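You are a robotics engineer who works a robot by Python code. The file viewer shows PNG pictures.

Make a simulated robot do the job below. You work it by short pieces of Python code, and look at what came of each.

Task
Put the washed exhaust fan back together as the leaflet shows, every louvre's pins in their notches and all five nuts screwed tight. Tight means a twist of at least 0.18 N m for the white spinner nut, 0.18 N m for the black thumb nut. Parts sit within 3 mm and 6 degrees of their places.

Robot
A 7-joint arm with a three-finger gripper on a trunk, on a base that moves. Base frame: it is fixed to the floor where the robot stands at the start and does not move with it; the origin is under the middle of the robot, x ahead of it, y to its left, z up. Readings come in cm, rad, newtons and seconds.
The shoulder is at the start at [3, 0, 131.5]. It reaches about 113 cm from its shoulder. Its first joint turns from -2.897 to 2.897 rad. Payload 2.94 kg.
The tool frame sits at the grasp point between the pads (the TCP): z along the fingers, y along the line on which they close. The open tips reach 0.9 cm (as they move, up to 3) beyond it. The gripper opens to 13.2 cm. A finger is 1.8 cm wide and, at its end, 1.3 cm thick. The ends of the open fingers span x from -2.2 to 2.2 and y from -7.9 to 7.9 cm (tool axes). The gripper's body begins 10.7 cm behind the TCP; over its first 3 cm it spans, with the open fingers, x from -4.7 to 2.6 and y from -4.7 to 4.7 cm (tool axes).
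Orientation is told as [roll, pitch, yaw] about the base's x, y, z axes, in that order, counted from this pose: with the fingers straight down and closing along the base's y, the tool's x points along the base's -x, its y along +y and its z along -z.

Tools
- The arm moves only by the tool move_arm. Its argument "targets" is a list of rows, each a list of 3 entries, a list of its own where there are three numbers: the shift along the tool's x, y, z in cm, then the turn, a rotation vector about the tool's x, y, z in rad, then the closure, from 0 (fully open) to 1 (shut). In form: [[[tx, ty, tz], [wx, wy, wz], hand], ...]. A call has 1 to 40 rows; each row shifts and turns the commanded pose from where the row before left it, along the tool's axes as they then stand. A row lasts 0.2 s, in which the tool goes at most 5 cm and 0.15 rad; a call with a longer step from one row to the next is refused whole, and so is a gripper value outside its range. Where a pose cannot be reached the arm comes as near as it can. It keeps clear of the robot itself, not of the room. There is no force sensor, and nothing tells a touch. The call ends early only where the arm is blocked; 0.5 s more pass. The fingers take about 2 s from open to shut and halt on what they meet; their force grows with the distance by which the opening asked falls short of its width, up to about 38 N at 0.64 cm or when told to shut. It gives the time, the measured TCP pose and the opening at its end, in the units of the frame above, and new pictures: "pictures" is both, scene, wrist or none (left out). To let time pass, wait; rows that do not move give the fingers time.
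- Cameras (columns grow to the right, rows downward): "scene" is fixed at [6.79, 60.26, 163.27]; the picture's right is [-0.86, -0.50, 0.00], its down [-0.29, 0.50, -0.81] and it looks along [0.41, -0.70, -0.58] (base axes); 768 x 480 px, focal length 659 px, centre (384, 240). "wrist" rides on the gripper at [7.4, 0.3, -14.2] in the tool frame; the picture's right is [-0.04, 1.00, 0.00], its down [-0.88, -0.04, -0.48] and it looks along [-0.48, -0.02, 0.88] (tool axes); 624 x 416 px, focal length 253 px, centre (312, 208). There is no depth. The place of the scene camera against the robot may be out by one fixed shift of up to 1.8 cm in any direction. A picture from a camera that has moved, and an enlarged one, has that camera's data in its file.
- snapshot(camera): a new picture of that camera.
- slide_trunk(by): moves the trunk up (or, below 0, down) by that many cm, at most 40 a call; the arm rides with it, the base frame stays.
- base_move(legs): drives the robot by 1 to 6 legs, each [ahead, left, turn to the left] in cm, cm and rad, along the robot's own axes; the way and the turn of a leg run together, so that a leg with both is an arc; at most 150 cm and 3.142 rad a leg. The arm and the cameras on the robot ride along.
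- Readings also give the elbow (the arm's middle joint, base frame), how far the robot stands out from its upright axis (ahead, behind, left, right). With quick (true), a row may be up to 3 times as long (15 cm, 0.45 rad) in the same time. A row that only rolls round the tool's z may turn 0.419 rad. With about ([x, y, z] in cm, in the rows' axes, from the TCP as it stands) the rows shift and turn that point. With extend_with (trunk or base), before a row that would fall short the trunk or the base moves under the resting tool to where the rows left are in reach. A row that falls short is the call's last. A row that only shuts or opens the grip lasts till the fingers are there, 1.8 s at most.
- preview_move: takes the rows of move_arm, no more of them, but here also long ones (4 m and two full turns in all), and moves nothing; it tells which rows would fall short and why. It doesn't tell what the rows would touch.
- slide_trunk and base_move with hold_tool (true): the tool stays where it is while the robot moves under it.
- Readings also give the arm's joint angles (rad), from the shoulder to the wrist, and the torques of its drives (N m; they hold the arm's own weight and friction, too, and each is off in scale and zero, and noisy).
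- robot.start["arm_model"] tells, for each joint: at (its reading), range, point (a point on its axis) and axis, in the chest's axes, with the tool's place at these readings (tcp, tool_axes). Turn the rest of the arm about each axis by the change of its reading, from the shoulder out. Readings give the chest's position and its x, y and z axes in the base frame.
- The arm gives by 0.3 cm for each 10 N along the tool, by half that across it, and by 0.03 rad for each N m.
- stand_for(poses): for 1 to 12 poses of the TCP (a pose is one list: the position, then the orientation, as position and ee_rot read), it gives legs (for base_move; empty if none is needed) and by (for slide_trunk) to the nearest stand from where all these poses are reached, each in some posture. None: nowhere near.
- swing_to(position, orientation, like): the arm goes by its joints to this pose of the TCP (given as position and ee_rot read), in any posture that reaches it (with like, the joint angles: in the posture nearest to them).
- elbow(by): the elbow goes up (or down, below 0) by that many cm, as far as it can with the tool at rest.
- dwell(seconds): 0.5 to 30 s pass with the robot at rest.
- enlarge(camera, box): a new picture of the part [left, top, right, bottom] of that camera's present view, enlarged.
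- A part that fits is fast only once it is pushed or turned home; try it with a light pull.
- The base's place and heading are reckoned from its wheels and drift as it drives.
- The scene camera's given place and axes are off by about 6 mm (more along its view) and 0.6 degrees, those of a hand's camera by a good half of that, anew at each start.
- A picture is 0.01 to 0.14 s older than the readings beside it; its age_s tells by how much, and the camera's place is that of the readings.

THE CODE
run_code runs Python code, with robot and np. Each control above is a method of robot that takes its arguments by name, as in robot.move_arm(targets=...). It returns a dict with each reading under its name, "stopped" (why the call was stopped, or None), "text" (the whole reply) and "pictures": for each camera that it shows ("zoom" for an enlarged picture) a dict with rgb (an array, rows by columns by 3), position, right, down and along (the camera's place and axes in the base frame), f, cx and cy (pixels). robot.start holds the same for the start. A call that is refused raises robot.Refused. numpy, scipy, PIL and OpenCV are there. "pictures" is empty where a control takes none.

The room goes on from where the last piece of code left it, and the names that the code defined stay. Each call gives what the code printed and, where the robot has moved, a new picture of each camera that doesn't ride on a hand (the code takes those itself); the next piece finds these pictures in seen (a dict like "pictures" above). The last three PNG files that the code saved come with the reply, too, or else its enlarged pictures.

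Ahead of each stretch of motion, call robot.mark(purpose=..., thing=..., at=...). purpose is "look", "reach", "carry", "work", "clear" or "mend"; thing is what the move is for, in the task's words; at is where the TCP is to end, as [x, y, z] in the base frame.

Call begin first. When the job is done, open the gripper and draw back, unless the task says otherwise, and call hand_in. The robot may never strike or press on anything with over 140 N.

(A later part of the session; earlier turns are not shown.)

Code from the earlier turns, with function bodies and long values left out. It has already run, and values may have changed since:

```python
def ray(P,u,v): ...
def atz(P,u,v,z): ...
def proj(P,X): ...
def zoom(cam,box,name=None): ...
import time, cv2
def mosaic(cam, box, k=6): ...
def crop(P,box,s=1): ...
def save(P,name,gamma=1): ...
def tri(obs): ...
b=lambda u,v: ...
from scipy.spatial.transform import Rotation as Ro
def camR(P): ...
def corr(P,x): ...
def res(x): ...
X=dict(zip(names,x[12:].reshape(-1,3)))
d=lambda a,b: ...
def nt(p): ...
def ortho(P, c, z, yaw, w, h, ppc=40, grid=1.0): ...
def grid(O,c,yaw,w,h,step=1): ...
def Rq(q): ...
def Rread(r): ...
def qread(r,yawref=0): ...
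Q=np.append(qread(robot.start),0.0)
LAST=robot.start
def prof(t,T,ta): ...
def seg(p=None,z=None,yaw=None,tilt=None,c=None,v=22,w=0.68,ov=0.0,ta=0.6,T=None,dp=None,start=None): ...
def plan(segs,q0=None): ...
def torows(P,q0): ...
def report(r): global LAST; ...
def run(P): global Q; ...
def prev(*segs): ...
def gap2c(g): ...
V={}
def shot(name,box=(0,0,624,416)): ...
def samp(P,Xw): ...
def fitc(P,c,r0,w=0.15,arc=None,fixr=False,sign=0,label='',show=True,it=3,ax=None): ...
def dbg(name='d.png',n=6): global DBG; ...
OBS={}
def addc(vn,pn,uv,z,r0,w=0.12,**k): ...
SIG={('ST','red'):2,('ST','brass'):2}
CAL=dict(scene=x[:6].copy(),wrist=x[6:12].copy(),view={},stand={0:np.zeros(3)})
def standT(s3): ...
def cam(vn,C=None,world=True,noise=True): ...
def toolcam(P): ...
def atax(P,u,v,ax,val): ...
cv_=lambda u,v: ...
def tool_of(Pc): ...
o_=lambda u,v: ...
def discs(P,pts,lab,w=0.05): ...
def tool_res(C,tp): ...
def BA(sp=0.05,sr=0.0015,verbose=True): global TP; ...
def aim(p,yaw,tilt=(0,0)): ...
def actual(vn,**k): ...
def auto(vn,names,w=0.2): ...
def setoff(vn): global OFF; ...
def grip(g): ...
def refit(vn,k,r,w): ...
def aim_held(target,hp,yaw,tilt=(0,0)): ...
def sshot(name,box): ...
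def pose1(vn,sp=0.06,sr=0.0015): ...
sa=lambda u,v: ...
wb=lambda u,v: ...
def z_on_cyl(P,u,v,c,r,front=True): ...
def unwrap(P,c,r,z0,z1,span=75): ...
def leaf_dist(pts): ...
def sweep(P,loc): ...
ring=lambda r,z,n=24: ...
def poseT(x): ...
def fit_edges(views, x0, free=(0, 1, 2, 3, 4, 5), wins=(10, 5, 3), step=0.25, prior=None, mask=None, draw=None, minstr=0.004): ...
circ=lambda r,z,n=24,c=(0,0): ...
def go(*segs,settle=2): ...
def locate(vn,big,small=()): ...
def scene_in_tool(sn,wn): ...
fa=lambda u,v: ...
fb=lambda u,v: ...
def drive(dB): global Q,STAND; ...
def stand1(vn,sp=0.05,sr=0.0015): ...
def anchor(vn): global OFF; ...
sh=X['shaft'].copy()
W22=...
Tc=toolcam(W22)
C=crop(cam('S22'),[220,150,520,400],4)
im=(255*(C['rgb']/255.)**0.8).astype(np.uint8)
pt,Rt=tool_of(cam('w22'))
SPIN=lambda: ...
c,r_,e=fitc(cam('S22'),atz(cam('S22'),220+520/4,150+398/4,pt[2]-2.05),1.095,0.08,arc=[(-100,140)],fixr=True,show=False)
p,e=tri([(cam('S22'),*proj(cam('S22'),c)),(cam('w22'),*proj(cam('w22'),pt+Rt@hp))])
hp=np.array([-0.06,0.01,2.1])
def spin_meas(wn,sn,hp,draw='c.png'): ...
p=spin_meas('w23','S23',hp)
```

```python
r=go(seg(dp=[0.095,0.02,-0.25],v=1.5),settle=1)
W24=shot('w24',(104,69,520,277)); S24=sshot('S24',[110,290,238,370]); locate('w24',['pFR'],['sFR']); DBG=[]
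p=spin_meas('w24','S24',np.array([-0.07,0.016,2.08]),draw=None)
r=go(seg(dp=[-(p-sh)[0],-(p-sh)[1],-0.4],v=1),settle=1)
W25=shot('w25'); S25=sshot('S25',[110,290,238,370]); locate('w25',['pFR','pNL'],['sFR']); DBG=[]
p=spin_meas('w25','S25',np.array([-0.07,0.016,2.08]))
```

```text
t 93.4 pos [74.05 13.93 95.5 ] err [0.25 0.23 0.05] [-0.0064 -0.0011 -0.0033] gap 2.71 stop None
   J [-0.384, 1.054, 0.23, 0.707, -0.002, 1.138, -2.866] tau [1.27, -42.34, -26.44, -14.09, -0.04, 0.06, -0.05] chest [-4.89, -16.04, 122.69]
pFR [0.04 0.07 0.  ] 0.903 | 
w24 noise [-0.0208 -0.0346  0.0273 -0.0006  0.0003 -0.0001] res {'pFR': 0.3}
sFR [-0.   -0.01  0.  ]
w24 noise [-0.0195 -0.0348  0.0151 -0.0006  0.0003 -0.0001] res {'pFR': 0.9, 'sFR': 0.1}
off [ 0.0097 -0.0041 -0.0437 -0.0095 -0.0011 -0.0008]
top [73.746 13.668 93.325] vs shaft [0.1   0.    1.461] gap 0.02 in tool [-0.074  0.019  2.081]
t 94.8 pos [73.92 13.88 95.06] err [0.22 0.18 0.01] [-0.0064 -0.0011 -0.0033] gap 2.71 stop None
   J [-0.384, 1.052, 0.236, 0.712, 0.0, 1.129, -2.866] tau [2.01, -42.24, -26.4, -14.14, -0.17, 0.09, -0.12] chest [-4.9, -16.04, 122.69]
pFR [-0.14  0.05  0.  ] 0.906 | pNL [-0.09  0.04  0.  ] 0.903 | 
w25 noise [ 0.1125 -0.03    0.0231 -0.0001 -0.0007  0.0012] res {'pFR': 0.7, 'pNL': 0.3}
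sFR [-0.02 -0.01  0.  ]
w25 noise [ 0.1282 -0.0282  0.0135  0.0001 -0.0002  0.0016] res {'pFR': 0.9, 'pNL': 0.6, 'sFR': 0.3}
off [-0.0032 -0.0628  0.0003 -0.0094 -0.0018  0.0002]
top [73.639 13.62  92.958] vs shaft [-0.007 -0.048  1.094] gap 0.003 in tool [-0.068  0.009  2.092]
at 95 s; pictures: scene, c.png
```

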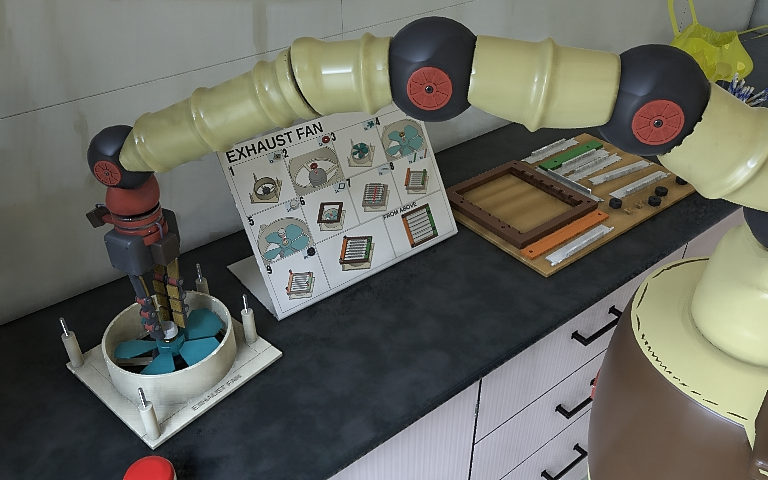

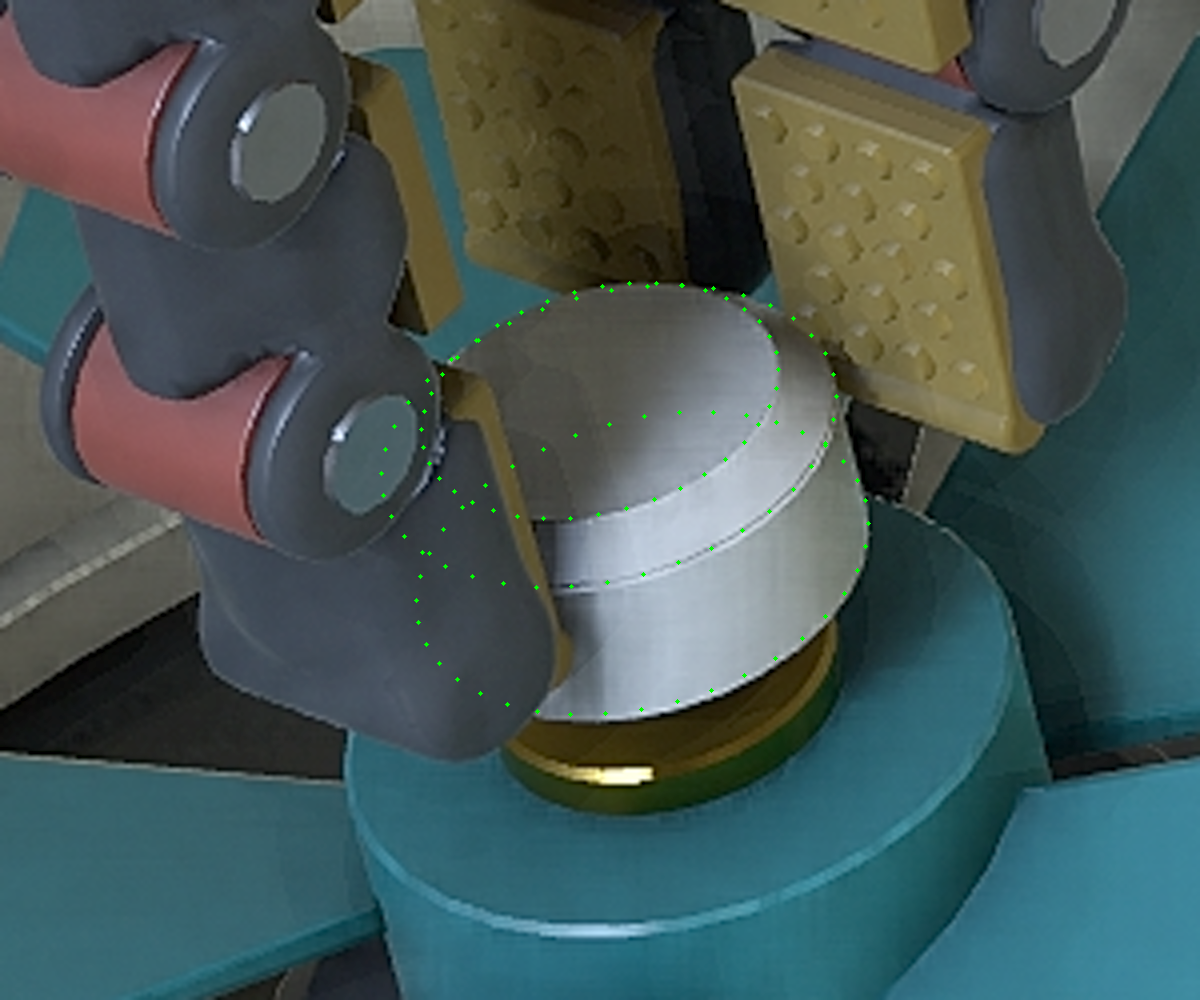

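```python
z0=LAST['position'][2]-Q[2]; t0=LAST['joint torques'][1]
for i in range(3):
    r=go(seg(dp=[0,0.02 if i==0 else 0,-0.25],v=1),settle=0)
    if r['joint torques'][1]-t0>1.8: break
W26=shot('w26'); S26=sshot('S26',[110,290,238,370]); locate('w26',['pFR','pNL'],['sFR']); DBG=[]
p=spin_meas('w26','S26',np.array([-0.07,0.016,2.08]))
```

```text
t 95.4 pos [73.86 13.94 94.78] err [ 0.16  0.22 -0.02] [-0.0064 -0.0011 -0.0033] gap 2.71 stop None
   J [-0.384, 1.052, 0.239, 0.714, -0.002, 1.124, -2.866] tau [1.63, -41.27, -25.3, -12.81, -0.08, 0.61, -0.04] chest [-4.87, -16.02, 122.69]
t 96.2 pos [73.86 13.94 94.78] err [0.16 0.22 0.23] [-0.006  -0.0051 -0.0033] gap 2.71 stop None
   J [-0.384, 1.054, 0.237, 0.712, -0.002, 1.124, -2.866] tau [0.7, -37.17, -22.45, -11.85, -0.23, 0.39, -0.16] chest [-4.95, -16.02, 122.7]
pFR [-0.01  0.03  0.  ] 0.904 | pNL [ 0.01 -0.03  0.  ] 0.902 | 
w26 noise [ 0.0186 -0.0019  0.0381 -0.0001 -0.     -0.0002] res {'pFR': 0.2, 'pNL': 0.3}
sFR [-0.01 -0.01  0.  ]
w26 noise [ 0.0221  0.001   0.0303  0.      0.0002 -0.    ] res {'pFR': 1.0, 'pNL': 0.4, 'sFR': 0.2}
off [-0.0061 -0.0325  0.2899 -0.0087 -0.0027 -0.    ]
top [73.639 13.651 92.744] vs shaft [-0.006 -0.018  0.881] gap 0.046 in tool [-0.068  0.03   2.095]
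at 96 s; pictures: scene, c.png
```

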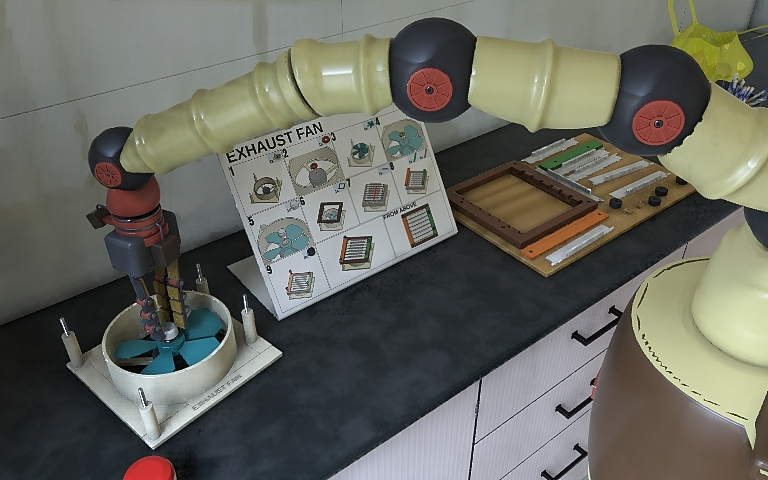

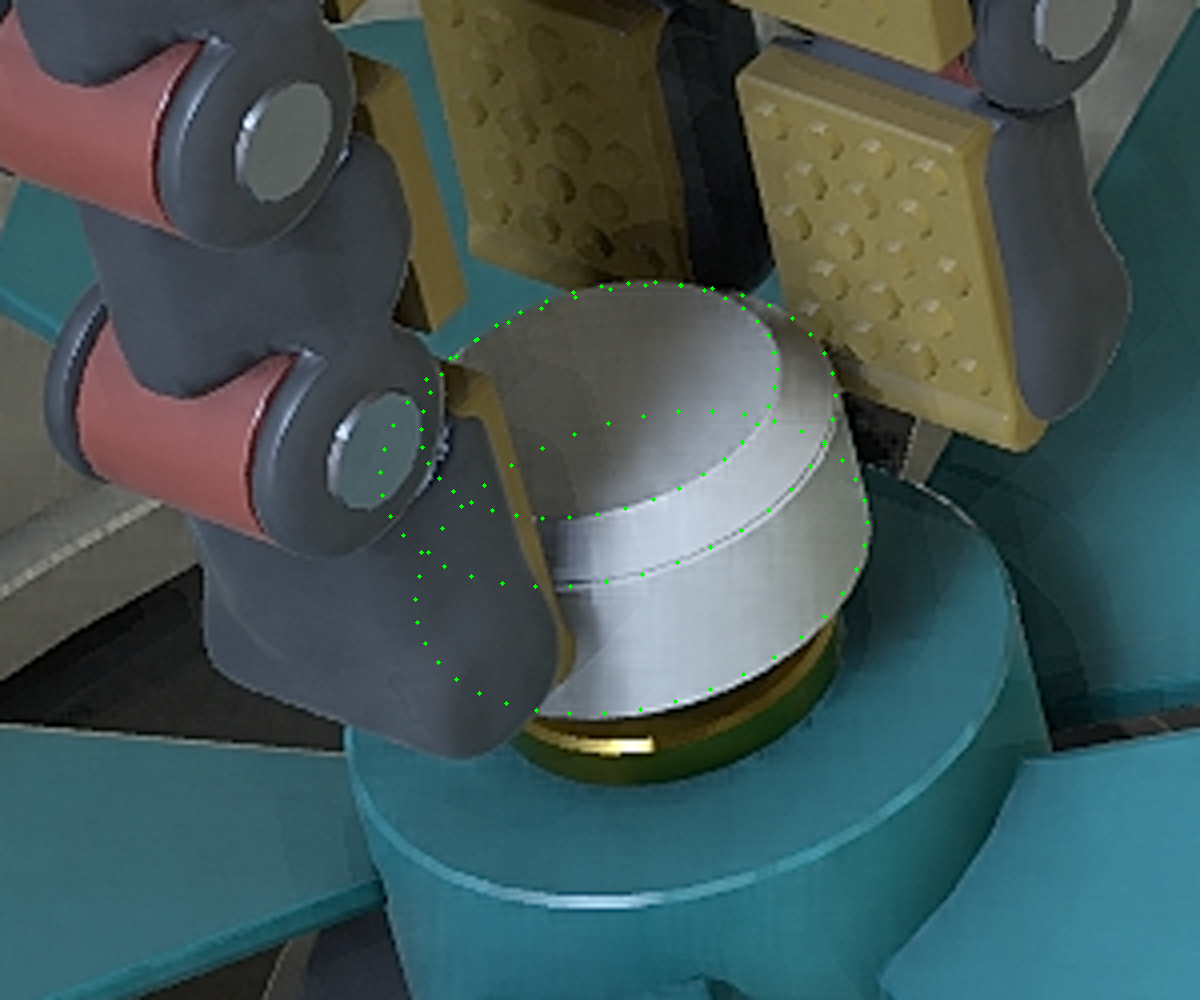

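```python
def rollpath(ang,wmax=0.41,q0=None,c=None):
    q=(Q if q0 is None else q0).copy(); T=abs(ang)/(wmax/0.2)+0.4; N=max(1,int(np.ceil(T/0.2)))
    while True:
        f=prof(np.arange(1,N+1)*0.2,N*0.2,0.4)
        if np.abs(np.diff(np.r_[0,f])*ang).max()<=wmax: break
        N+=1
    P=np.repeat(q[None],N,0); P[:,5]-=f*ang
    if c is not None: P[:,6]=c
    return P
def torows(P,q0):
    rows=[];a=q0
    for b in P:
        Ra,Rb=Rq(a),Rq(b)
        rows.append([((Ra.T@(b[:3]-a[:3])).round(5)+0.0).tolist(),(Ro.from_matrix(Ra.T@Rb).as_rotvec().round(6)+0.0).tolist(),float(np.clip(b[6],0,1))]); a=b
    return rows
robot.mark(purpose='work',thing='white spinner nut',at=[sh[0],sh[1],94.3])
r=run(rollpath(2.9,0.3))
def spin_z(sn,zguess):
    P=cam(sn); best=None
    c,r_,e=fitc(P,[sh[0],sh[1],zguess],1.095,0.25,fixr=True,label=sn); o,d_=ray(P,*proj(P,c)); s_=((sh-o)[:2]@d_[:2])/(d_[:2]@d_[:2]); p=o+s_*d_
    print('top z',p[2].round(3),'side',(p-sh)[:2].round(3)); return p[2]
S27=sshot('S27',[110,290,238,370]); save(crop(S27,[200,130,520,400],3),'c.png',0.8)
W27=shot('w27',(260,138,364,207)); print(fitc(toolcam(W27),[0,0,2.09],1.095,0.15,show=False))
spin_z('S27',92.7); dbg()
```

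```text
t 98.9 pos [73.63 13.82 94.78] err [-0.07  0.1   0.23] [-0.0097  0.0082  0.0015] gap 2.71 stop None
   J [-0.384, 1.077, 0.218, 0.702, 0.0, 1.147, 0.03] tau [2.11, -40.02, -25.46, -14.63, -0.36, -1.91, -0.02] chest [-5.06, -16.02, 122.61]
(array([-0.04774136,  0.01316043,  2.09      ]), np.float64(1.1027059789437585), np.float64(0.003188395771292559))
top z 92.79 side [0.006 0.009]
at 99 s; pictures: scene, c.png, d.png
```

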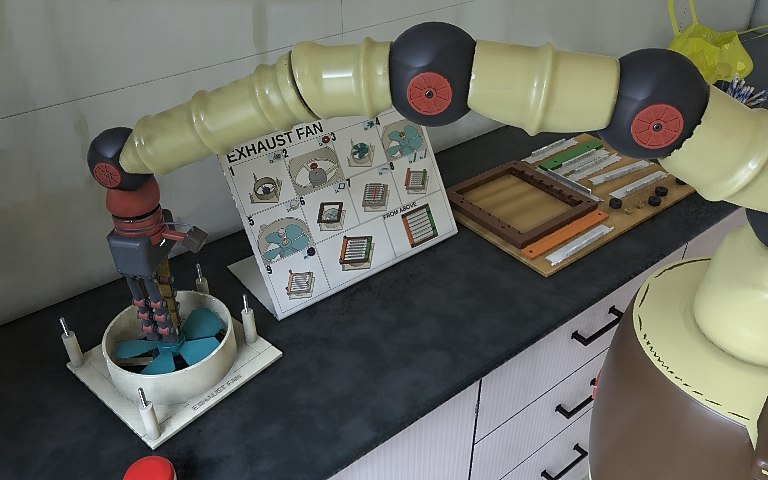

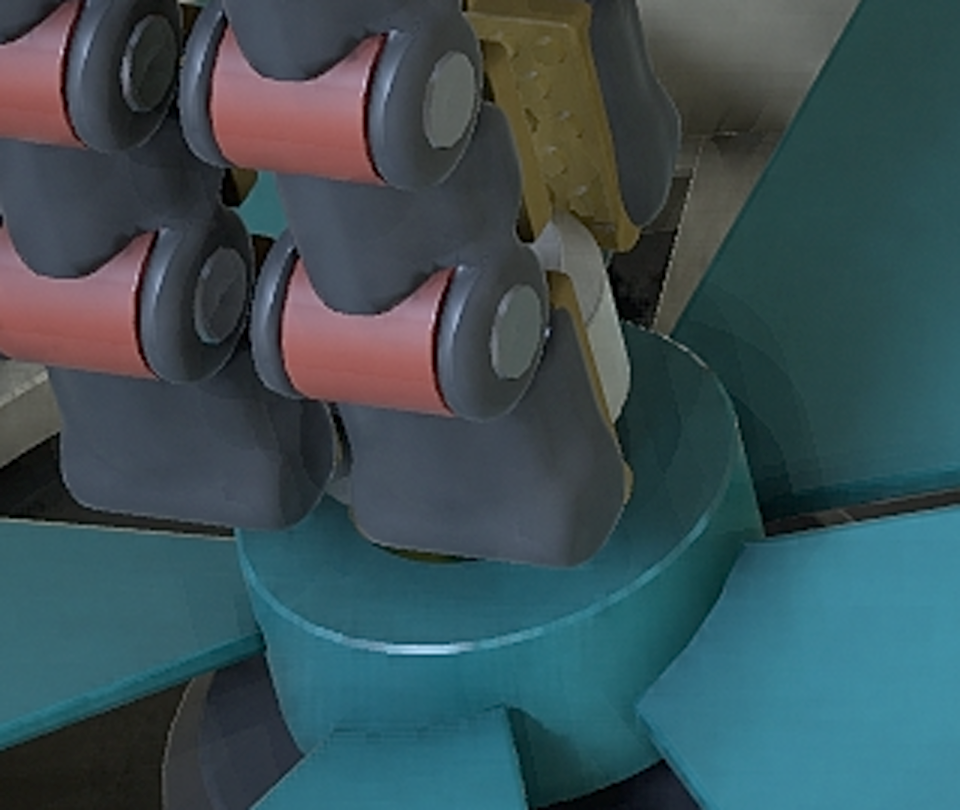

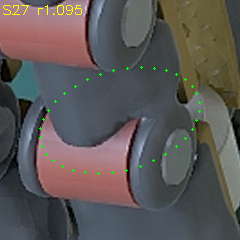

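```python
def housing_check(sn=None,ks=('pFL','pNL','pNR','pFR')):
    P=sshot('Sh',[50,270,306,430]) if sn is None else V[sn]
    for k in ks:
        c,r_,e=fitc(cam(sn or 'Sh'),X[k],0.9,0.2,show=False); print(k,(c-X[k])[:2].round(2),end=' ')
    print()
housing_check()
W27=shot('w27'); save(crop(W27,[0,0,3744,2496],0.4),'a.png',0.8)
```

```text
pFL [-0.01 -0.04] pNL [-0.04 -0.01] pNR [-0.02 -0.02] pFR [-0.01 -0.03]
at 99 s; pictures: a.png
```

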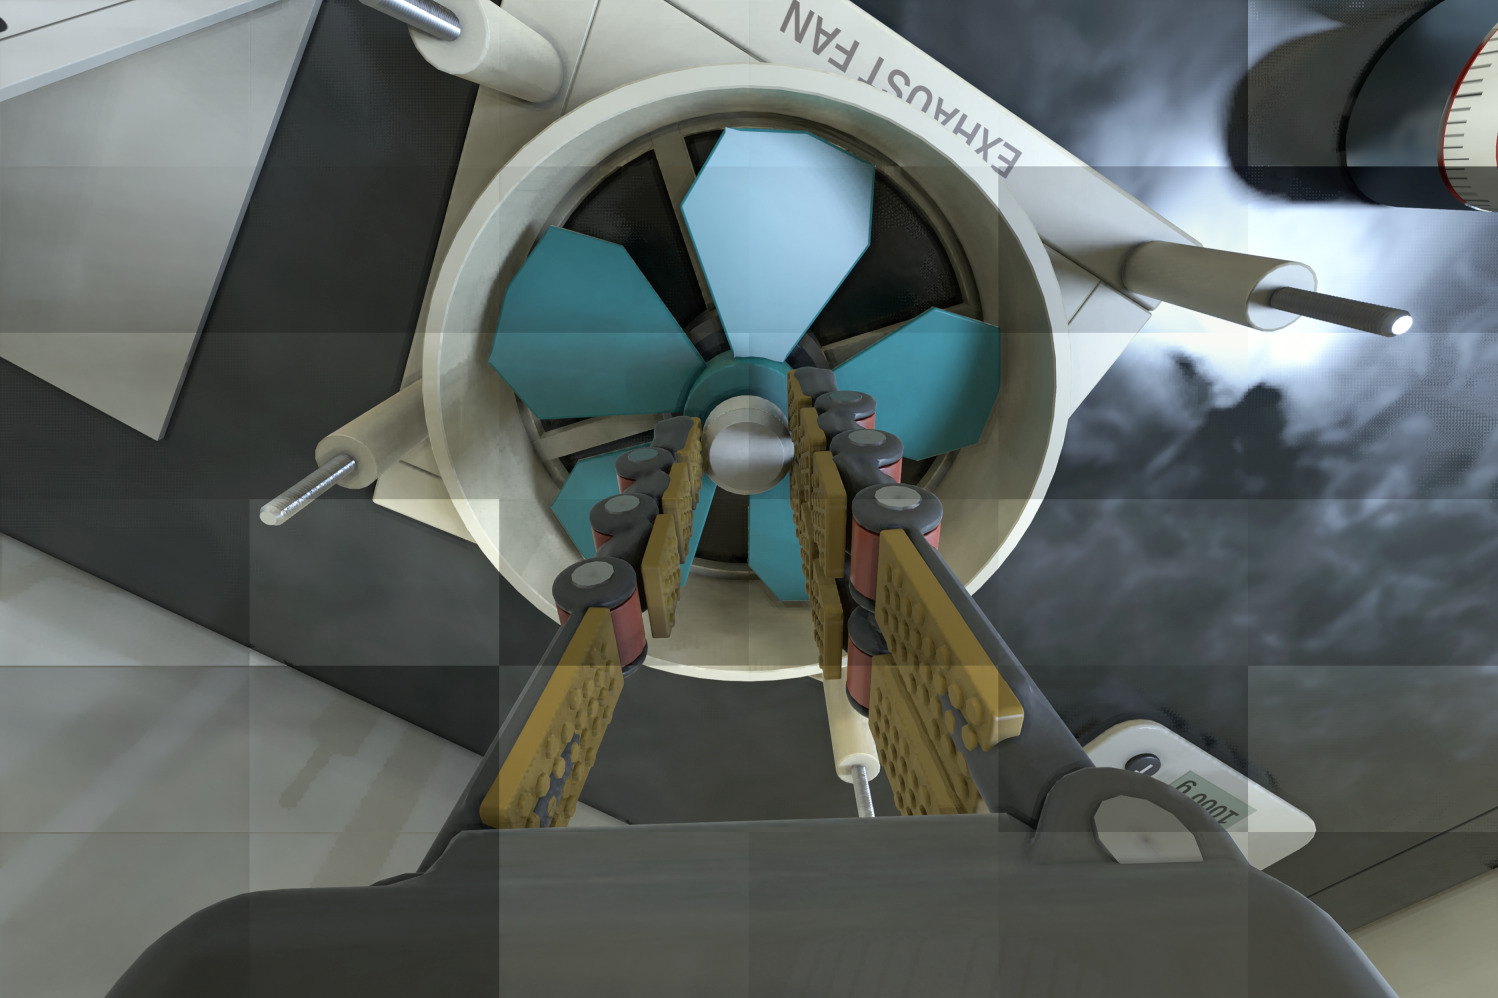

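```python
locate('w27',['pFR','pNL','pFL'],['sFR','sNL']); DBG=[]
for v in ('w23','w25','w26','w27'): print(v,actual(v).round(4))
print(sh)
```

```text
pFR [-0.07  0.01  0.  ] 0.9 | pNL [-0.01  0.    0.  ] 0.89 | pFL [-0.05 -0.02  0.  ] 0.921 | 
w27 noise [ 0.0237 -0.0031  0.0165 -0.0002 -0.0005  0.0011] res {'pFR': 0.7, 'pNL': 0.5, 'pFL': 0.4}
sFR [ 0.   -0.01  0.  ]
sNL [-0.    0.01  0.  ]
w27 noise [ 0.0254 -0.0029  0.007  -0.0003 -0.0006  0.0013] res {'pFR': 0.7, 'pNL': 0.8, 'pFL': 0.7, 'sFR': 0.1, 'sNL': 0.1}
off [-0.0775 -0.06    0.2038 -0.0094  0.0068  0.0027]
w23 [73.6008 13.6739 95.6688 -0.0025 -0.0041  3.2458]
w25 [73.6955 13.6414 95.0503 -0.0026 -0.0046  3.2457]
w26 [73.6925 13.6917 94.8399 -0.0019 -0.0056  3.2455]
w27 [73.6211 13.6642 94.7538 -0.0026  0.0039  0.3482]
[73.64548002 13.6680988  91.86362696]
at 99 s; pictures: none, as the robot has not moved
```

```python
def axis_reg(verbose=True):
    A=[];b=[];A2=[];b2=[]; vs=[v for v in CAL['view'] if any(k[0]==v for k in OBS)]; sts=sorted({V[v]['stand'] for v in vs})
    for v in vs:
        pt,Rt=tool_of(cam(v,world=False)); dlt=np.array(V[v]['read']['position'])-pt; pn,Rn=tool_of(cam(v,world=False,noise=False)); d2=pn-pt
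        if verbose: print(v,V[v]['stand'],round(np.degrees(actual(v)[5]) if 'Q' in V[v] else 0),'read-vis',(Rt.T@dlt).round(2),'cam-vis',(Rt.T@d2).round(2))
        for i in range(2):
            row=np.zeros(2+2*len(sts)); row[:2]=Rt[i,:2]; row[2+2*sts.index(V[v]['stand'])+i]=1; A.append(row); b.append(dlt[i]); b2.append(d2[i])
    A=np.array(A)
    for bb in (b,b2):
        s=np.linalg.lstsq(A,np.array(bb),rcond=None)[0]; print(s.round(3),np.std(A@s-bb).round(3))
axis_reg()
```

```text
w0 0 0 read-vis [-0.01  0.01 -0.07] cam-vis [0.01 0.04 0.01]
w1 0 -9 read-vis [0.06 0.02 0.04] cam-vis [0.08 0.02 0.01]
w2 0 21 read-vis [ 0.01  0.08 -0.02] cam-vis [-0.06  0.08  0.07]
w4 0 140 read-vis [ 0.03 -0.05 -0.  ] cam-vis [-0.04  0.05  0.  ]
w5 0 140 read-vis [ 0.04 -0.04 -0.07] cam-vis [ 0.   -0.07  0.11]
w6 0 140 read-vis [-0.02  0.01 -0.02] cam-vis [-0.06  0.   -0.01]
w7 0 140 read-vis [ 0.07 -0.01  0.07] cam-vis [ 0.01 -0.03 -0.07]
w8 0 69 read-vis [ 0.    0.01 -0.02] cam-vis [ 0.03 -0.06 -0.02]
w11 0 116 read-vis [ 0.01 -0.19 -0.05] cam-vis [ 0.04 -0.02  0.  ]
w13 0 116 read-vis [ 0.08 -0.07  0.04] cam-vis [ 0.04 -0.08 -0.04]
w14 0 115 read-vis [ 0.05 -0.08  0.02] cam-vis [-0.01  0.07  0.  ]
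w15 0 -111 read-vis [ 0.15 -0.02 -0.03] cam-vis [-0.11  0.07 -0.03]
w17 0 -40 read-vis [ 0.09  0.08 -0.02] cam-vis [-0.   -0.06 -0.01]
w18 0 -40 read-vis [-0.01 -0.06 -0.  ] cam-vis [-0.02  0.03 -0.02]
w19 1 -36 read-vis [ 0.26  0.14 -0.2 ] cam-vis [-0.01 -0.01 -0.02]
w22 2 186 read-vis [-0.02 -0.12 -0.07] cam-vis [ 0.01 -0.    0.06]
w23 2 186 read-vis [-0.05 -0.15 -0.  ] cam-vis [-0.12 -0.11  0.01]
w24 2 186 read-vis [ 0.06 -0.15 -0.09] cam-vis [ 0.03 -0.04  0.02]
w25 2 186 read-vis [ 0.05 -0.16 -0.01] cam-vis [-0.13 -0.05  0.01]
w26 2 186 read-vis [-0.01 -0.18  0.06] cam-vis [-0.02 -0.    0.03]
w27 2 20 read-vis [ 0.14  0.14 -0.03] cam-vis [0.03 0.01 0.01]
[ 0.06  -0.015  0.025  0.041 -0.07   0.243 -0.078  0.129] 0.044
[-0.007 -0.002  0.002 -0.002 -0.006 -0.009 -0.043  0.029] 0.05
at 99 s; pictures: none, as the robot has not moved
```

```python
AX=np.array([0.055,-0.01,0])
r=run(rollpath(2.87,0.36))
W28=shot('w28'); save(crop(W28,[0,0,3744,2496],0.3),'a.png',0.8)
def vis_posts(vn):
    P=cam(vn); big=[];small=[]; Tc=toolcam(V[vn]); pt,Rt=tool_of(P); g=V[vn]['read']['finger_gap']/2
    def free(p,m):
        u=proj(P,p); H,W=P['rgb'].shape[:2]
        if not(m<u[0]<W-m and m<u[1]<1950-m/2): return False
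        q=Rt.T@(p-pt); o=Tc['position']
        for s_ in np.linspace(0.3,1,30):
            w=o+s_*(q-o)
            if w[2]<3.2 and w[2]>-11:
                yo=g+2.4+max(0,-5-w[2])*0.3
                if (g-0.8<w[1]<yo+0.6 and abs(w[0])<3.0) or (g-0.8<-w[1]<yo+0.6 and abs(w[0])<1.7): return False
        return True
    for k in ('FL','NL','NR','FR'):
        if free(X['p'+k],90): big.append('p'+k)
        if free(X['s'+k],40): small.append('s'+k)
    return big,small
print(vis_posts('w28')); locate('w28',*vis_posts('w28')); DBG=[]; print(actual('w28').round(3))
S28=sshot('S28',[110,290,238,370]); p=spin_meas('w28','S28',np.array([-0.06,0.016,2.09]))
```

```text
t 101.3 pos [73.83 13.94 94.71] err [0.13 0.22 0.16] [-0.0043  0.0046 -0.0015] gap 2.71 stop None
   J [-0.384, 1.075, 0.215, 0.712, 0.003, 1.134, 2.901] tau [2.77, -39.9, -24.76, -13.27, -0.76, -0.74, 0.07] chest [-4.88, -15.96, 122.57]
(['pNL', 'pFR'], ['sNL'])
pNL [-0.2   0.13  0.  ] 0.909 | pFR [-0.14 -0.02  0.  ] 0.913 | 
w28 noise [ 0.0842 -0.0465 -0.0856 -0.0005 -0.0013  0.0008] res {'pNL': 0.5, 'pFR': 0.4}
sNL [-0.    0.02  0.  ]
w28 noise [ 0.0779 -0.0581 -0.0928 -0.0003 -0.0015  0.001 ] res {'pNL': 1.0, 'pFR': 0.4, 'sNL': 0.2}
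off [-0.0364 -0.0139  0.1344 -0.0085  0.0045  0.0029]
[73.662 13.71  94.684 -0.002  0.002 -2.522]
top [73.637 13.655 92.63 ] vs shaft [-0.009 -0.013  0.766] gap 0.044 in tool [-0.048  0.029  2.054]
at 101 s; pictures: scene, a.png, c.png
```

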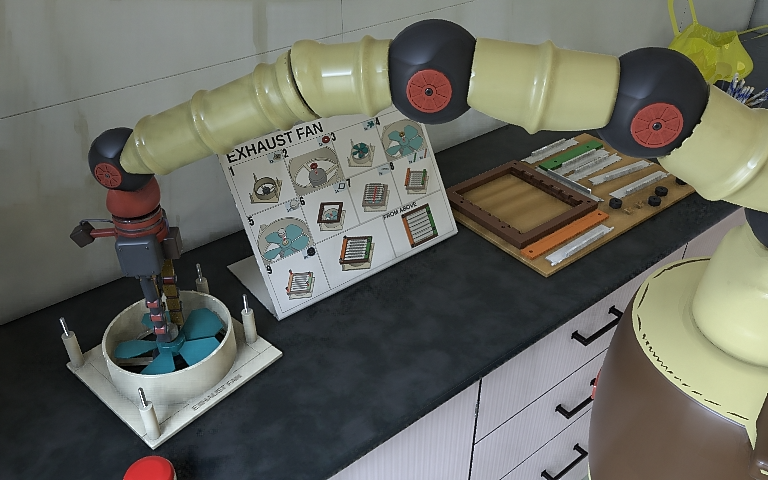

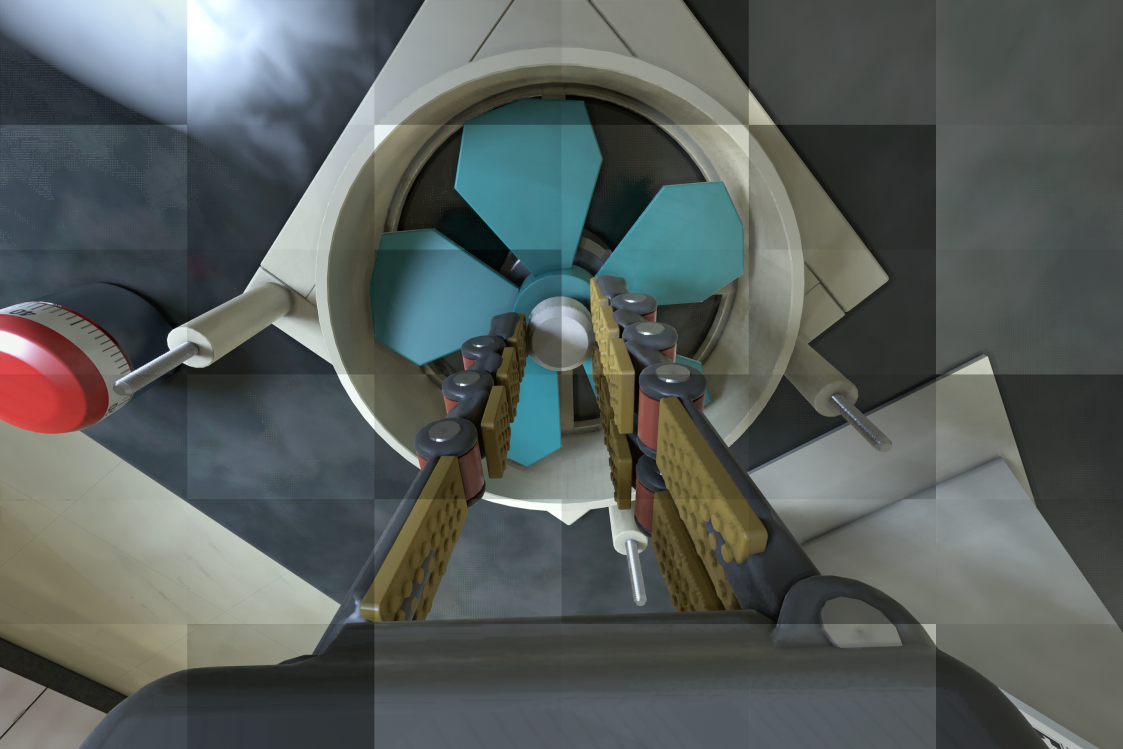

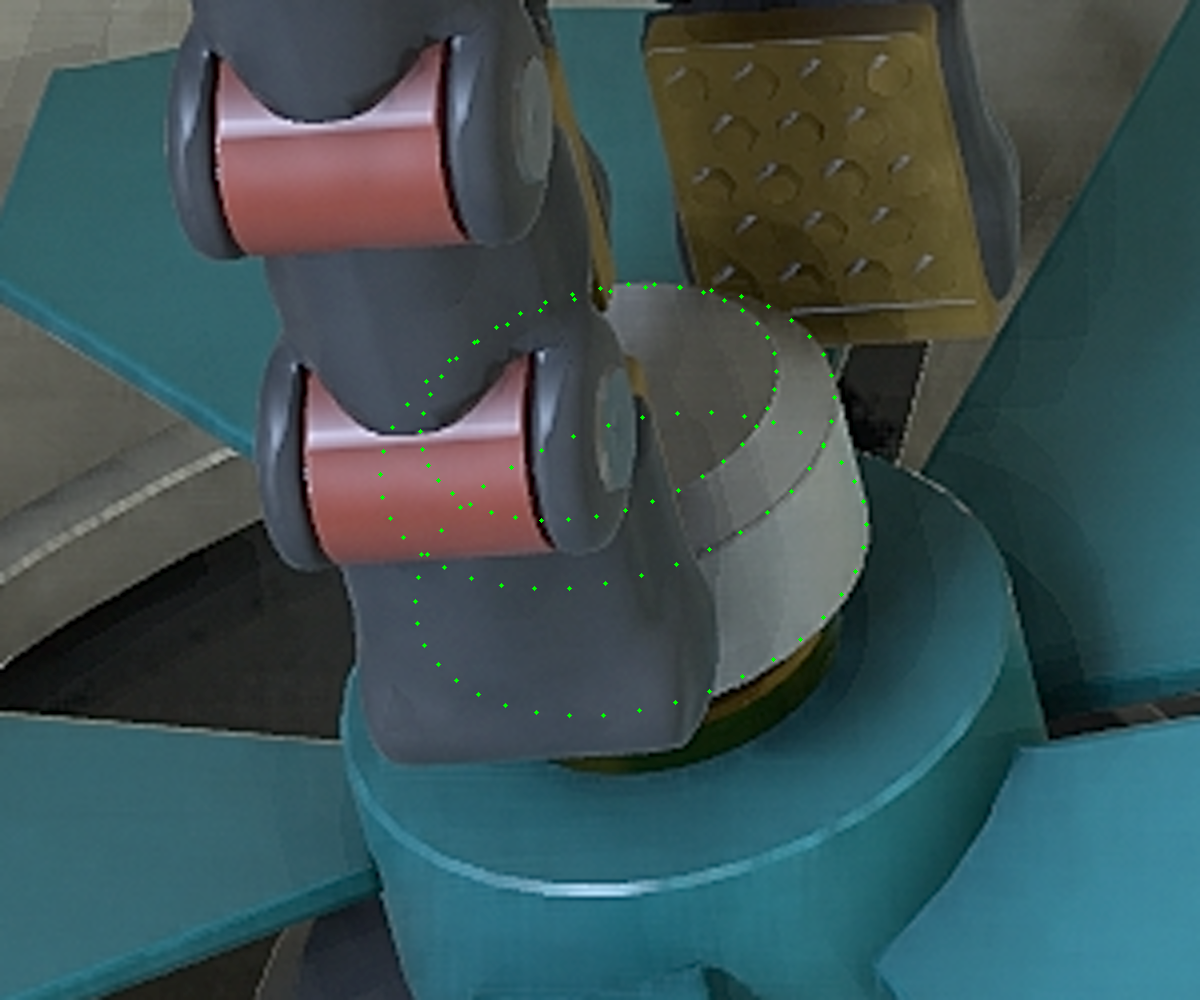

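```python
P1=grip(3.5); q=P1[-1].copy(); q[:3]+=[-0.11,-0.04,-0.32]
P=np.vstack([P1,q[None],rollpath(-5.8,0.415,q0=q)]); P=np.vstack([P,P[-1:]]); r=run(P)
W29=shot('w29'); Tc=toolcam(W29); locate('w29',['pNL','pFR'],['sNL','sFR']); DBG=[]
S29=sshot('S29',[110,290,238,370]); p=spin_meas('w29','S29',np.array([0.05,0.0,1.6]))
pt,Rt=tool_of(cam('w29')); print('axis-shaft',(pt+Rt@(AX+[0,0,2.3])-sh).round(3))
```

```text
t 105.7 pos [73.65 13.79 94.09] err [ 0.06  0.11 -0.14] [-0.0065  0.0009 -0.0003] gap 3.49 stop None
   J [-0.384, 1.063, 0.222, 0.735, 0.0, 1.112, -2.899] tau [1.47, -41.9, -26.32, -14.17, -0.13, 0.27, -0.01] chest [-4.83, -16.07, 122.63]
pNL [-0.1   0.07  0.  ] 0.907 | pFR [-0.02 -0.05  0.  ] 0.912 | 
w29 noise [ 0.0033 -0.0042 -0.0723 -0.0003 -0.0005 -0.0002] res {'pNL': 0.5, 'pFR': 0.2}
sNL [-0.02  0.01  0.  ]
sFR [-0.01 -0.02  0.  ]
w29 noise [ 0.0087 -0.0017 -0.0895 -0.0002 -0.0003 -0.    ] res {'pNL': 0.2, 'pFR': 1.3, 'sNL': 0.1, 'sFR': 0.2}
off [-0.0911 -0.0345 -0.0891 -0.0084  0.0001  0.0026]
top [73.638 13.654 92.633] vs shaft [-0.007 -0.014  0.769] gap 0.051 in tool [0.136 0.012 1.508]
axis-shaft [-0.088 -0.005 -0.023]
at 106 s; pictures: scene, c.png
```

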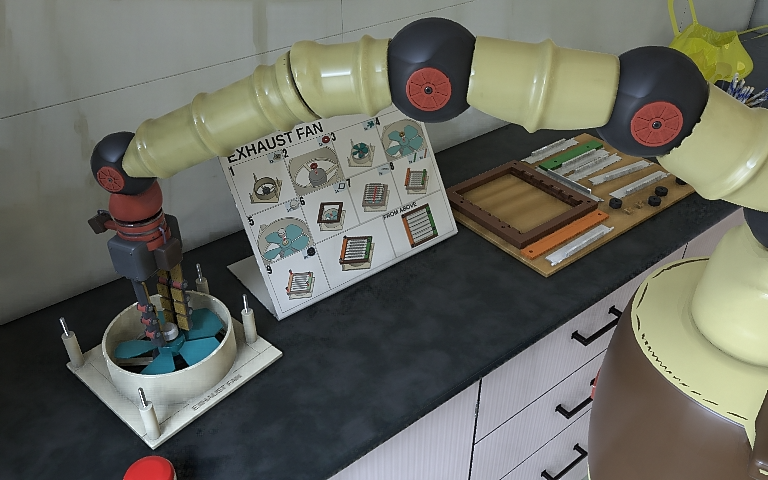

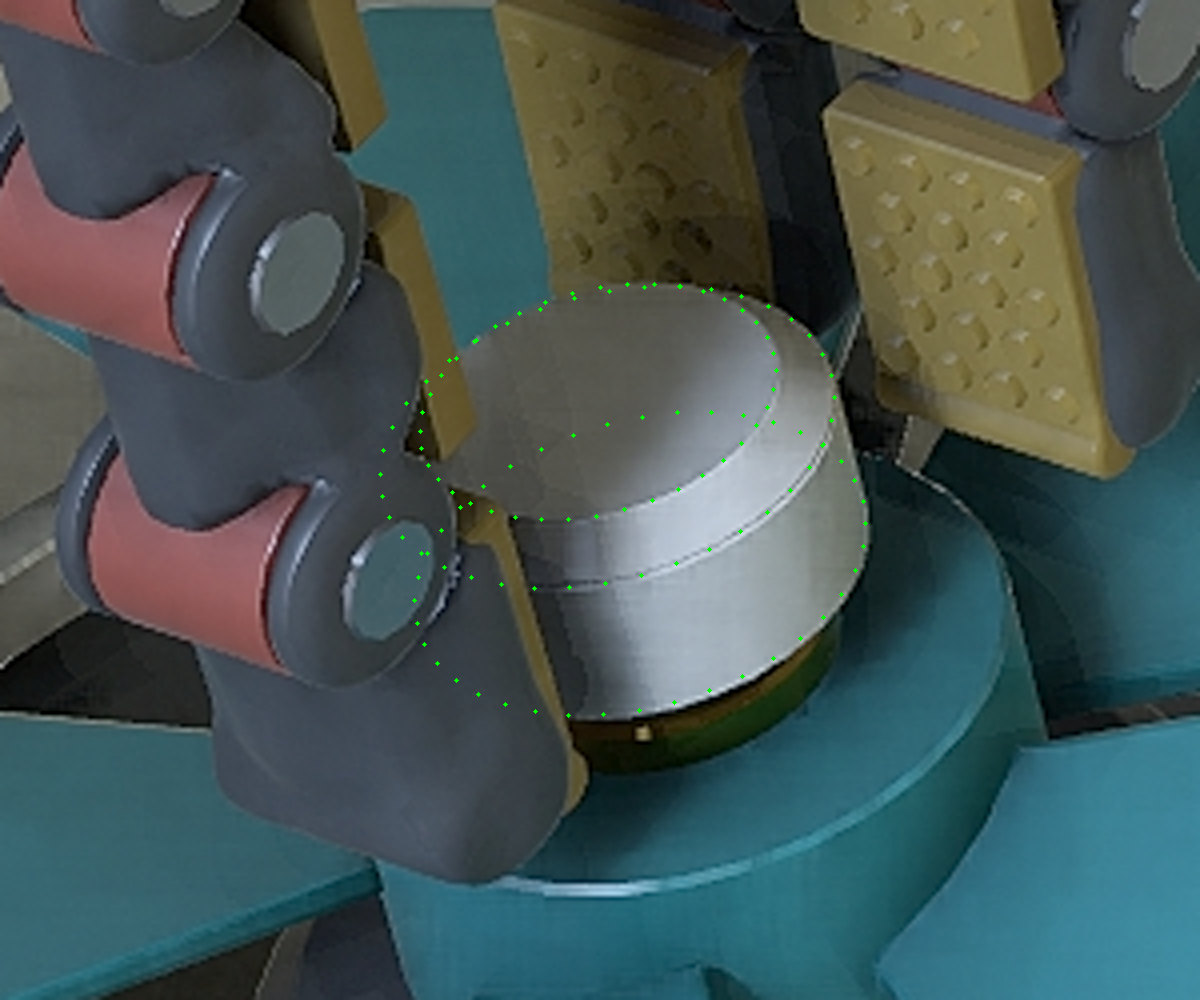

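```python
def stroke(g,dp=(0,0,0),ang=5.8,back=None,gopen=3.45):
    q=Q.copy(); L=[]
    if back:
        q[6]=gap2c(gopen); L.append(q[None].copy())
    if np.any(dp): q[:3]+=dp; L.append(q[None].copy())
    if back: B=rollpath(-back,0.415,q0=q); L.append(B); q=B[-1].copy()
    q[6]=gap2c(g); L.append(q[None].copy())
    if ang: L.append(rollpath(ang,0.415,q0=q))
    P=np.vstack(L); return run(P)
def spin_top(zg):
    sshot('Sx',[110,290,238,370]); P=cam('Sx'); c=np.array([sh[0],sh[1],zg])
    segs=[s_ for s_ in circ(1.095,0,24)+circ(1.4,-0.3,24)+circ(1.4,-1.43,24) if np.cos(np.arctan2(s_[0][1],s_[0][0])-np.radians(-125))>0.45]
    return fit_edges([(P,segs)],[*c,0,0,0],free=(2,),wins=(7,4,3),step=0.1)[2]
r=stroke(2.55,dp=[0.05,0,0]); z=spin_top(92.52)
r=stroke(2.55,dp=[0,0,-0.11],back=5.8); z=spin_top(z-0.115)
save(crop(V['Sx'],[200,130,520,400],3),'c.png',0.8)
```

```text
t 110.0 pos [73.72 13.89 94.08] err [ 0.08  0.21 -0.15] [-0.0005  0.0061 -0.0035] gap 2.69 stop None
   J [-0.382, 1.073, 0.209, 0.735, 0.009, 1.117, 2.899] tau [3.22, -45.1, -29.08, -16.78, -0.42, -0.8, 0.01] chest [-4.85, -16.05, 122.63]
fit [73.645 13.668 92.478] [0. 0.] 0.0 med 1.28 n 60
t 118.6 pos [73.84 13.95 94.03] err [ 0.2   0.27 -0.09] [-0.0029  0.0044 -0.0055] gap 2.69 stop None
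   J [-0.382, 1.079, 0.204, 0.737, 0.005, 1.115, 2.902] tau [3.07, -45.36, -29.38, -16.89, -0.53, -1.14, -0.04] chest [-4.79, -15.97, 122.54]
fit [73.645 13.668 92.436] [0. 0.] 0.0 med 1.44 n 61
at 119 s; pictures: scene, c.png
```

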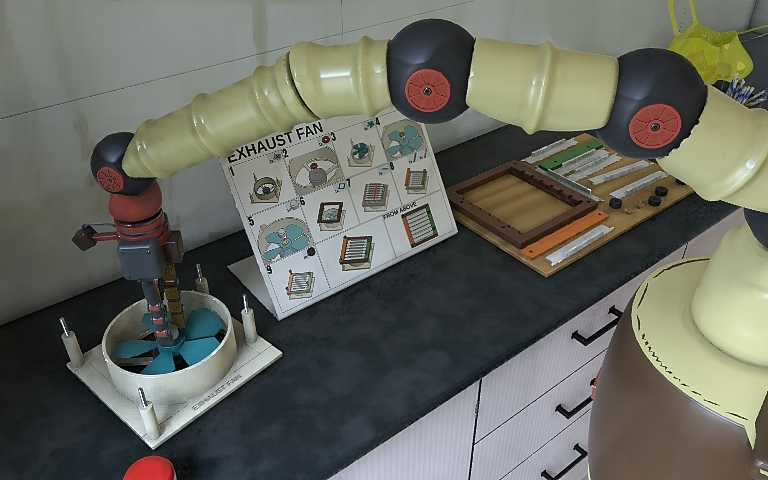

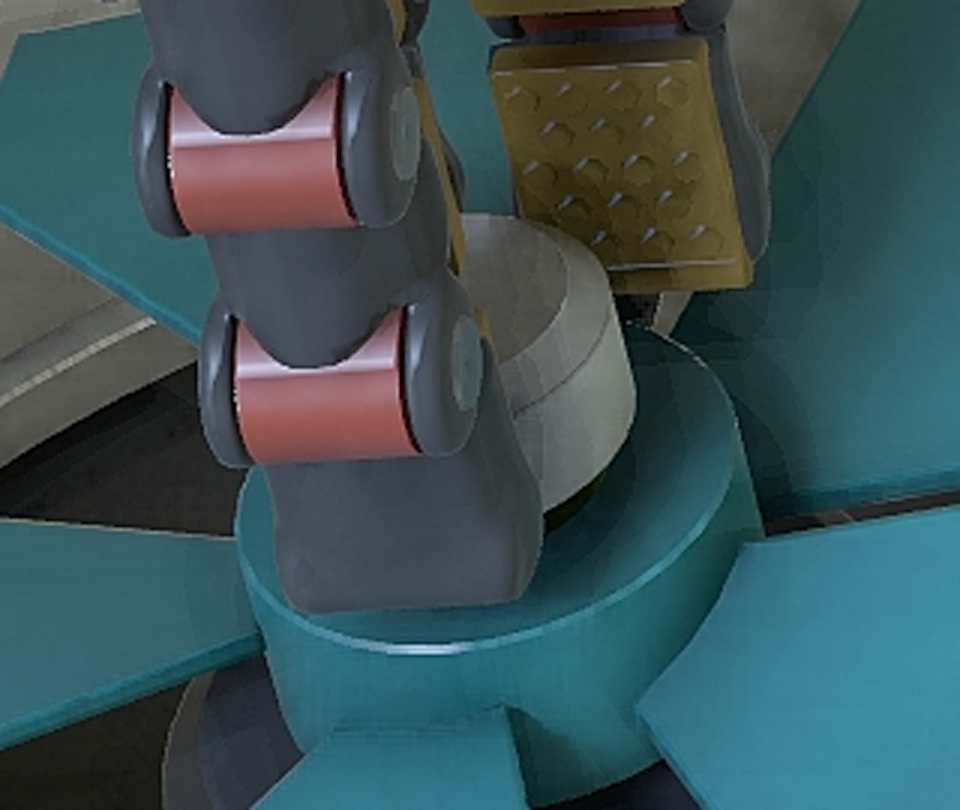

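```python
r=stroke(2.55,dp=[0,0,-0.13],back=5.8)
W30=shot('w30'); locate('w30',['pNL','pFR','pNR'],['sNL','sFR']); DBG=[]
S30=sshot('S30',[110,290,238,370]); pt,Rt=tool_of(cam('w30')); p=spin_meas('w30','S30',np.array([0.05,0.0,pt[2]-92.29]))
# heights of brass washer and hub from an earlier clear scene view
x=fit_edges([(cam('S18'),[s_ for s_ in circ(1.07,0,24) if np.cos(np.arctan2(s_[0][1],s_[0][0])-np.radians(-35))>-0.3])],[sh[0],sh[1],90.65,0,0,0],free=(0,1,2),wins=(6,3),step=0.1,prior=np.array([.03,.03,1,1,1,1]))
print('tray',z_on_cyl(cam('ST'),810+545/8,50+645/8,X['spin'],1.4),X['spin'])
```

```text
t 127.2 pos [73.76 13.9  93.97] err [ 0.12  0.22 -0.02] [-0.009   0.0026 -0.0055] gap 2.69 stop None
   J [-0.384, 1.079, 0.202, 0.74, 0.0, 1.112, 2.904] tau [3.55, -44.1, -28.03, -15.73, -0.55, -0.01, -0.16] chest [-4.77, -16.0, 122.56]
pNL [-0.11  0.12  0.  ] 0.905 | pFR [-0.08  0.05  0.  ] 0.909 | pNR [-0.11  0.06  0.  ] 0.927 | 
w30 noise [ 0.0519 -0.0629 -0.0349 -0.0007 -0.0008  0.0009] res {'pNL': 0.3, 'pFR': 0.2, 'pNR': 0.2}
sNL [-0.    0.02  0.  ]
sFR [-0.   -0.02  0.  ]
w30 noise [ 0.0501 -0.0684 -0.0477 -0.0005 -0.0006  0.0012] res {'pNL': 0.9, 'pFR': 0.7, 'pNR': 0.4, 'sNL': 0.2, 'sFR': 0.2}
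off [-0.012   0.0041 -0.0986 -0.0113  0.0014  0.0001]
top [73.637 13.663 92.293] vs shaft [-0.009 -0.005  0.43 ] gap 0.049 in tool [-0.004  0.019  1.598]
fit [73.648 13.672 90.764] [0. 0.] 0.0 med 0.23 n 31
tray [ 39.32020628 -93.21041499  85.88992643] [ 40.00783098 -94.42991172  87.37699445]
at 127 s; pictures: scene, c.png
```

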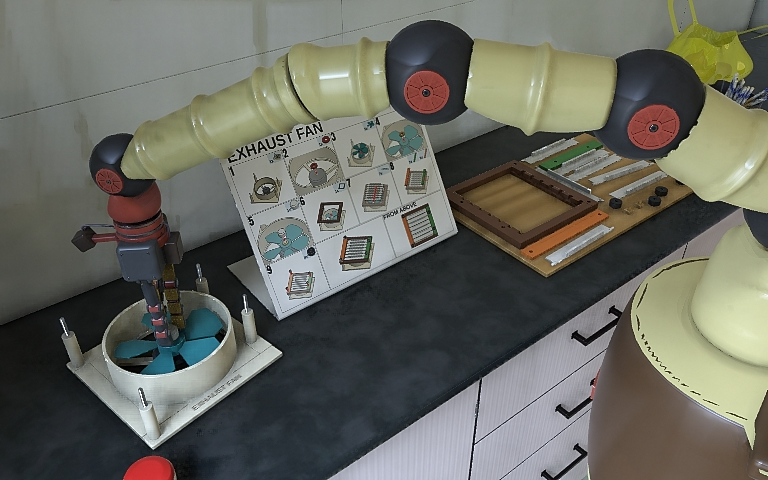

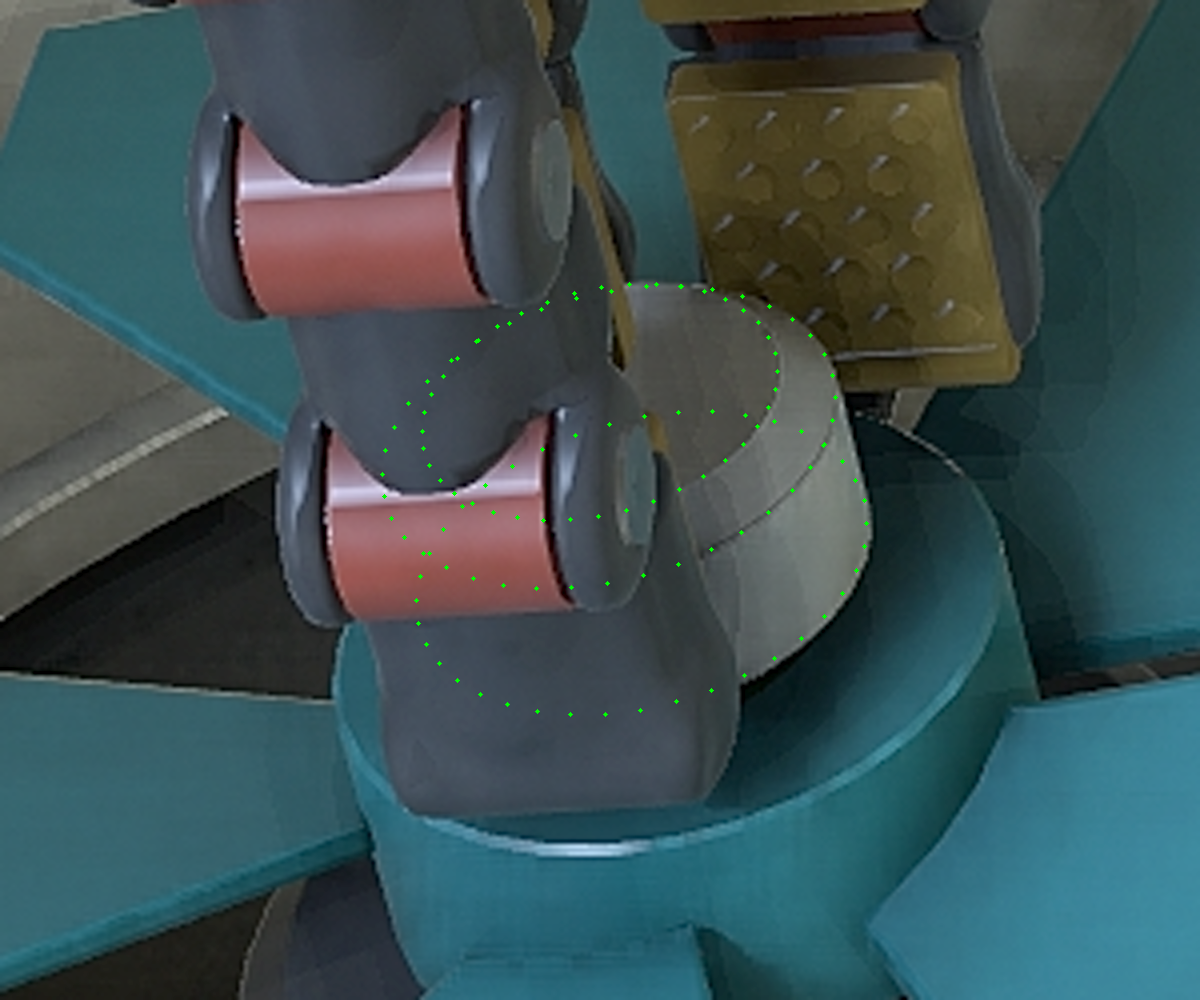

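```python
def j7(): return LAST['joint angles'][6],LAST['joint torques'][6]
J0=2.903+Q[5]   # J7 expected = J0 - yaw
r=stroke(2.52,dp=[0,0,-0.06],back=5.8,ang=1.3)
for i in range(7):
    lag=J0-Q[5]-j7()[0]; print('lag',round(lag,4),'tau',j7()[1])
    if lag>0.008 or j7()[1]>0.2 or j7()[0]>2.4: break
    r=run(rollpath(0.7,0.3))
housing_check()
```

```text
t 134.2 pos [73.91 13.9  93.91] err [ 0.27  0.22 -0.02] [-0.0066 -0.0025  0.0015] gap 2.69 stop None
   J [-0.384, 1.073, 0.206, 0.745, -0.002, 1.105, -1.599] tau [0.32, -44.62, -27.77, -15.26, 0.23, -0.01, -0.21] chest [-4.72, -15.98, 122.52]
lag 0.002 tau -0.21
t 135.6 pos [73.88 13.91 93.91] err [ 0.24  0.23 -0.02] [-0.0057 -0.0006  0.0025] gap 2.72 stop None
   J [-0.384, 1.079, 0.202, 0.74, 0.0, 1.11, -0.901] tau [-0.1, -43.19, -28.22, -14.98, 0.59, -0.95, 0.02] chest [-4.87, -15.98, 122.49]
lag 0.004 tau 0.02
t 137.0 pos [73.73 13.87 93.94] err [0.09 0.19 0.01] [-0.0054  0.0026  0.0025] gap 2.63 stop None
   J [-0.384, 1.08, 0.201, 0.738, 0.0, 1.114, -0.201] tau [-0.71, -44.12, -27.26, -15.65, 0.7, -0.85, -0.1] chest [-4.89, -15.97, 122.49]
lag 0.004 tau -0.1
t 138.3 pos [73.69 13.87 93.96] err [0.05 0.19 0.03] [-0.0075  0.005  -0.0005] gap 2.69 stop None
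   J [-0.384, 1.082, 0.199, 0.738, 0.0, 1.117, 0.501] tau [0.26, -44.63, -29.13, -16.65, 0.84, -0.99, 0.06] chest [-4.88, -15.97, 122.49]
lag 0.002 tau 0.06
t 139.6 pos [73.72 13.87 93.98] err [0.08 0.19 0.05] [-0.0068  0.0029  0.0005] gap 2.69 stop None
   J [-0.386, 1.087, 0.197, 0.733, 0.0, 1.121, 1.201] tau [-1.0, -44.22, -28.08, -16.4, 0.81, -1.59, -0.04] chest [-4.81, -15.94, 122.56]
lag 0.002 tau -0.04
t 140.9 pos [73.74 13.96 94.1 ] err [0.1  0.28 0.17] [-0.0047  0.001  -0.0025] gap 2.72 stop None
   J [-0.384, 1.077, 0.202, 0.742, 0.003, 1.11, 1.901] tau [1.67, -41.57, -26.62, -15.48, -0.16, -0.26, -0.02] chest [-4.84, -16.06, 122.66]
lag 0.002 tau -0.02
t 142.5 pos [73.79 14.05 94.04] err [0.15 0.37 0.11] [-0.0018  0.0028 -0.0005] gap 2.72 stop None
   J [-0.384, 1.08, 0.199, 0.738, 0.003, 1.114, 2.599] tau [4.27, -42.09, -24.75, -13.16, -0.46, 0.63, -0.04] chest [-4.79, -16.03, 122.66]
lag 0.004 tau -0.04
pFL [ 0.02 -0.02] pNL [-0.    0.02] pNR [-0.02  0.03] pFR [ 0. -0.]
at 143 s; pictures: scene, 1197_zoom.png, 1198_zoom.png, 1199_zoom.png
```

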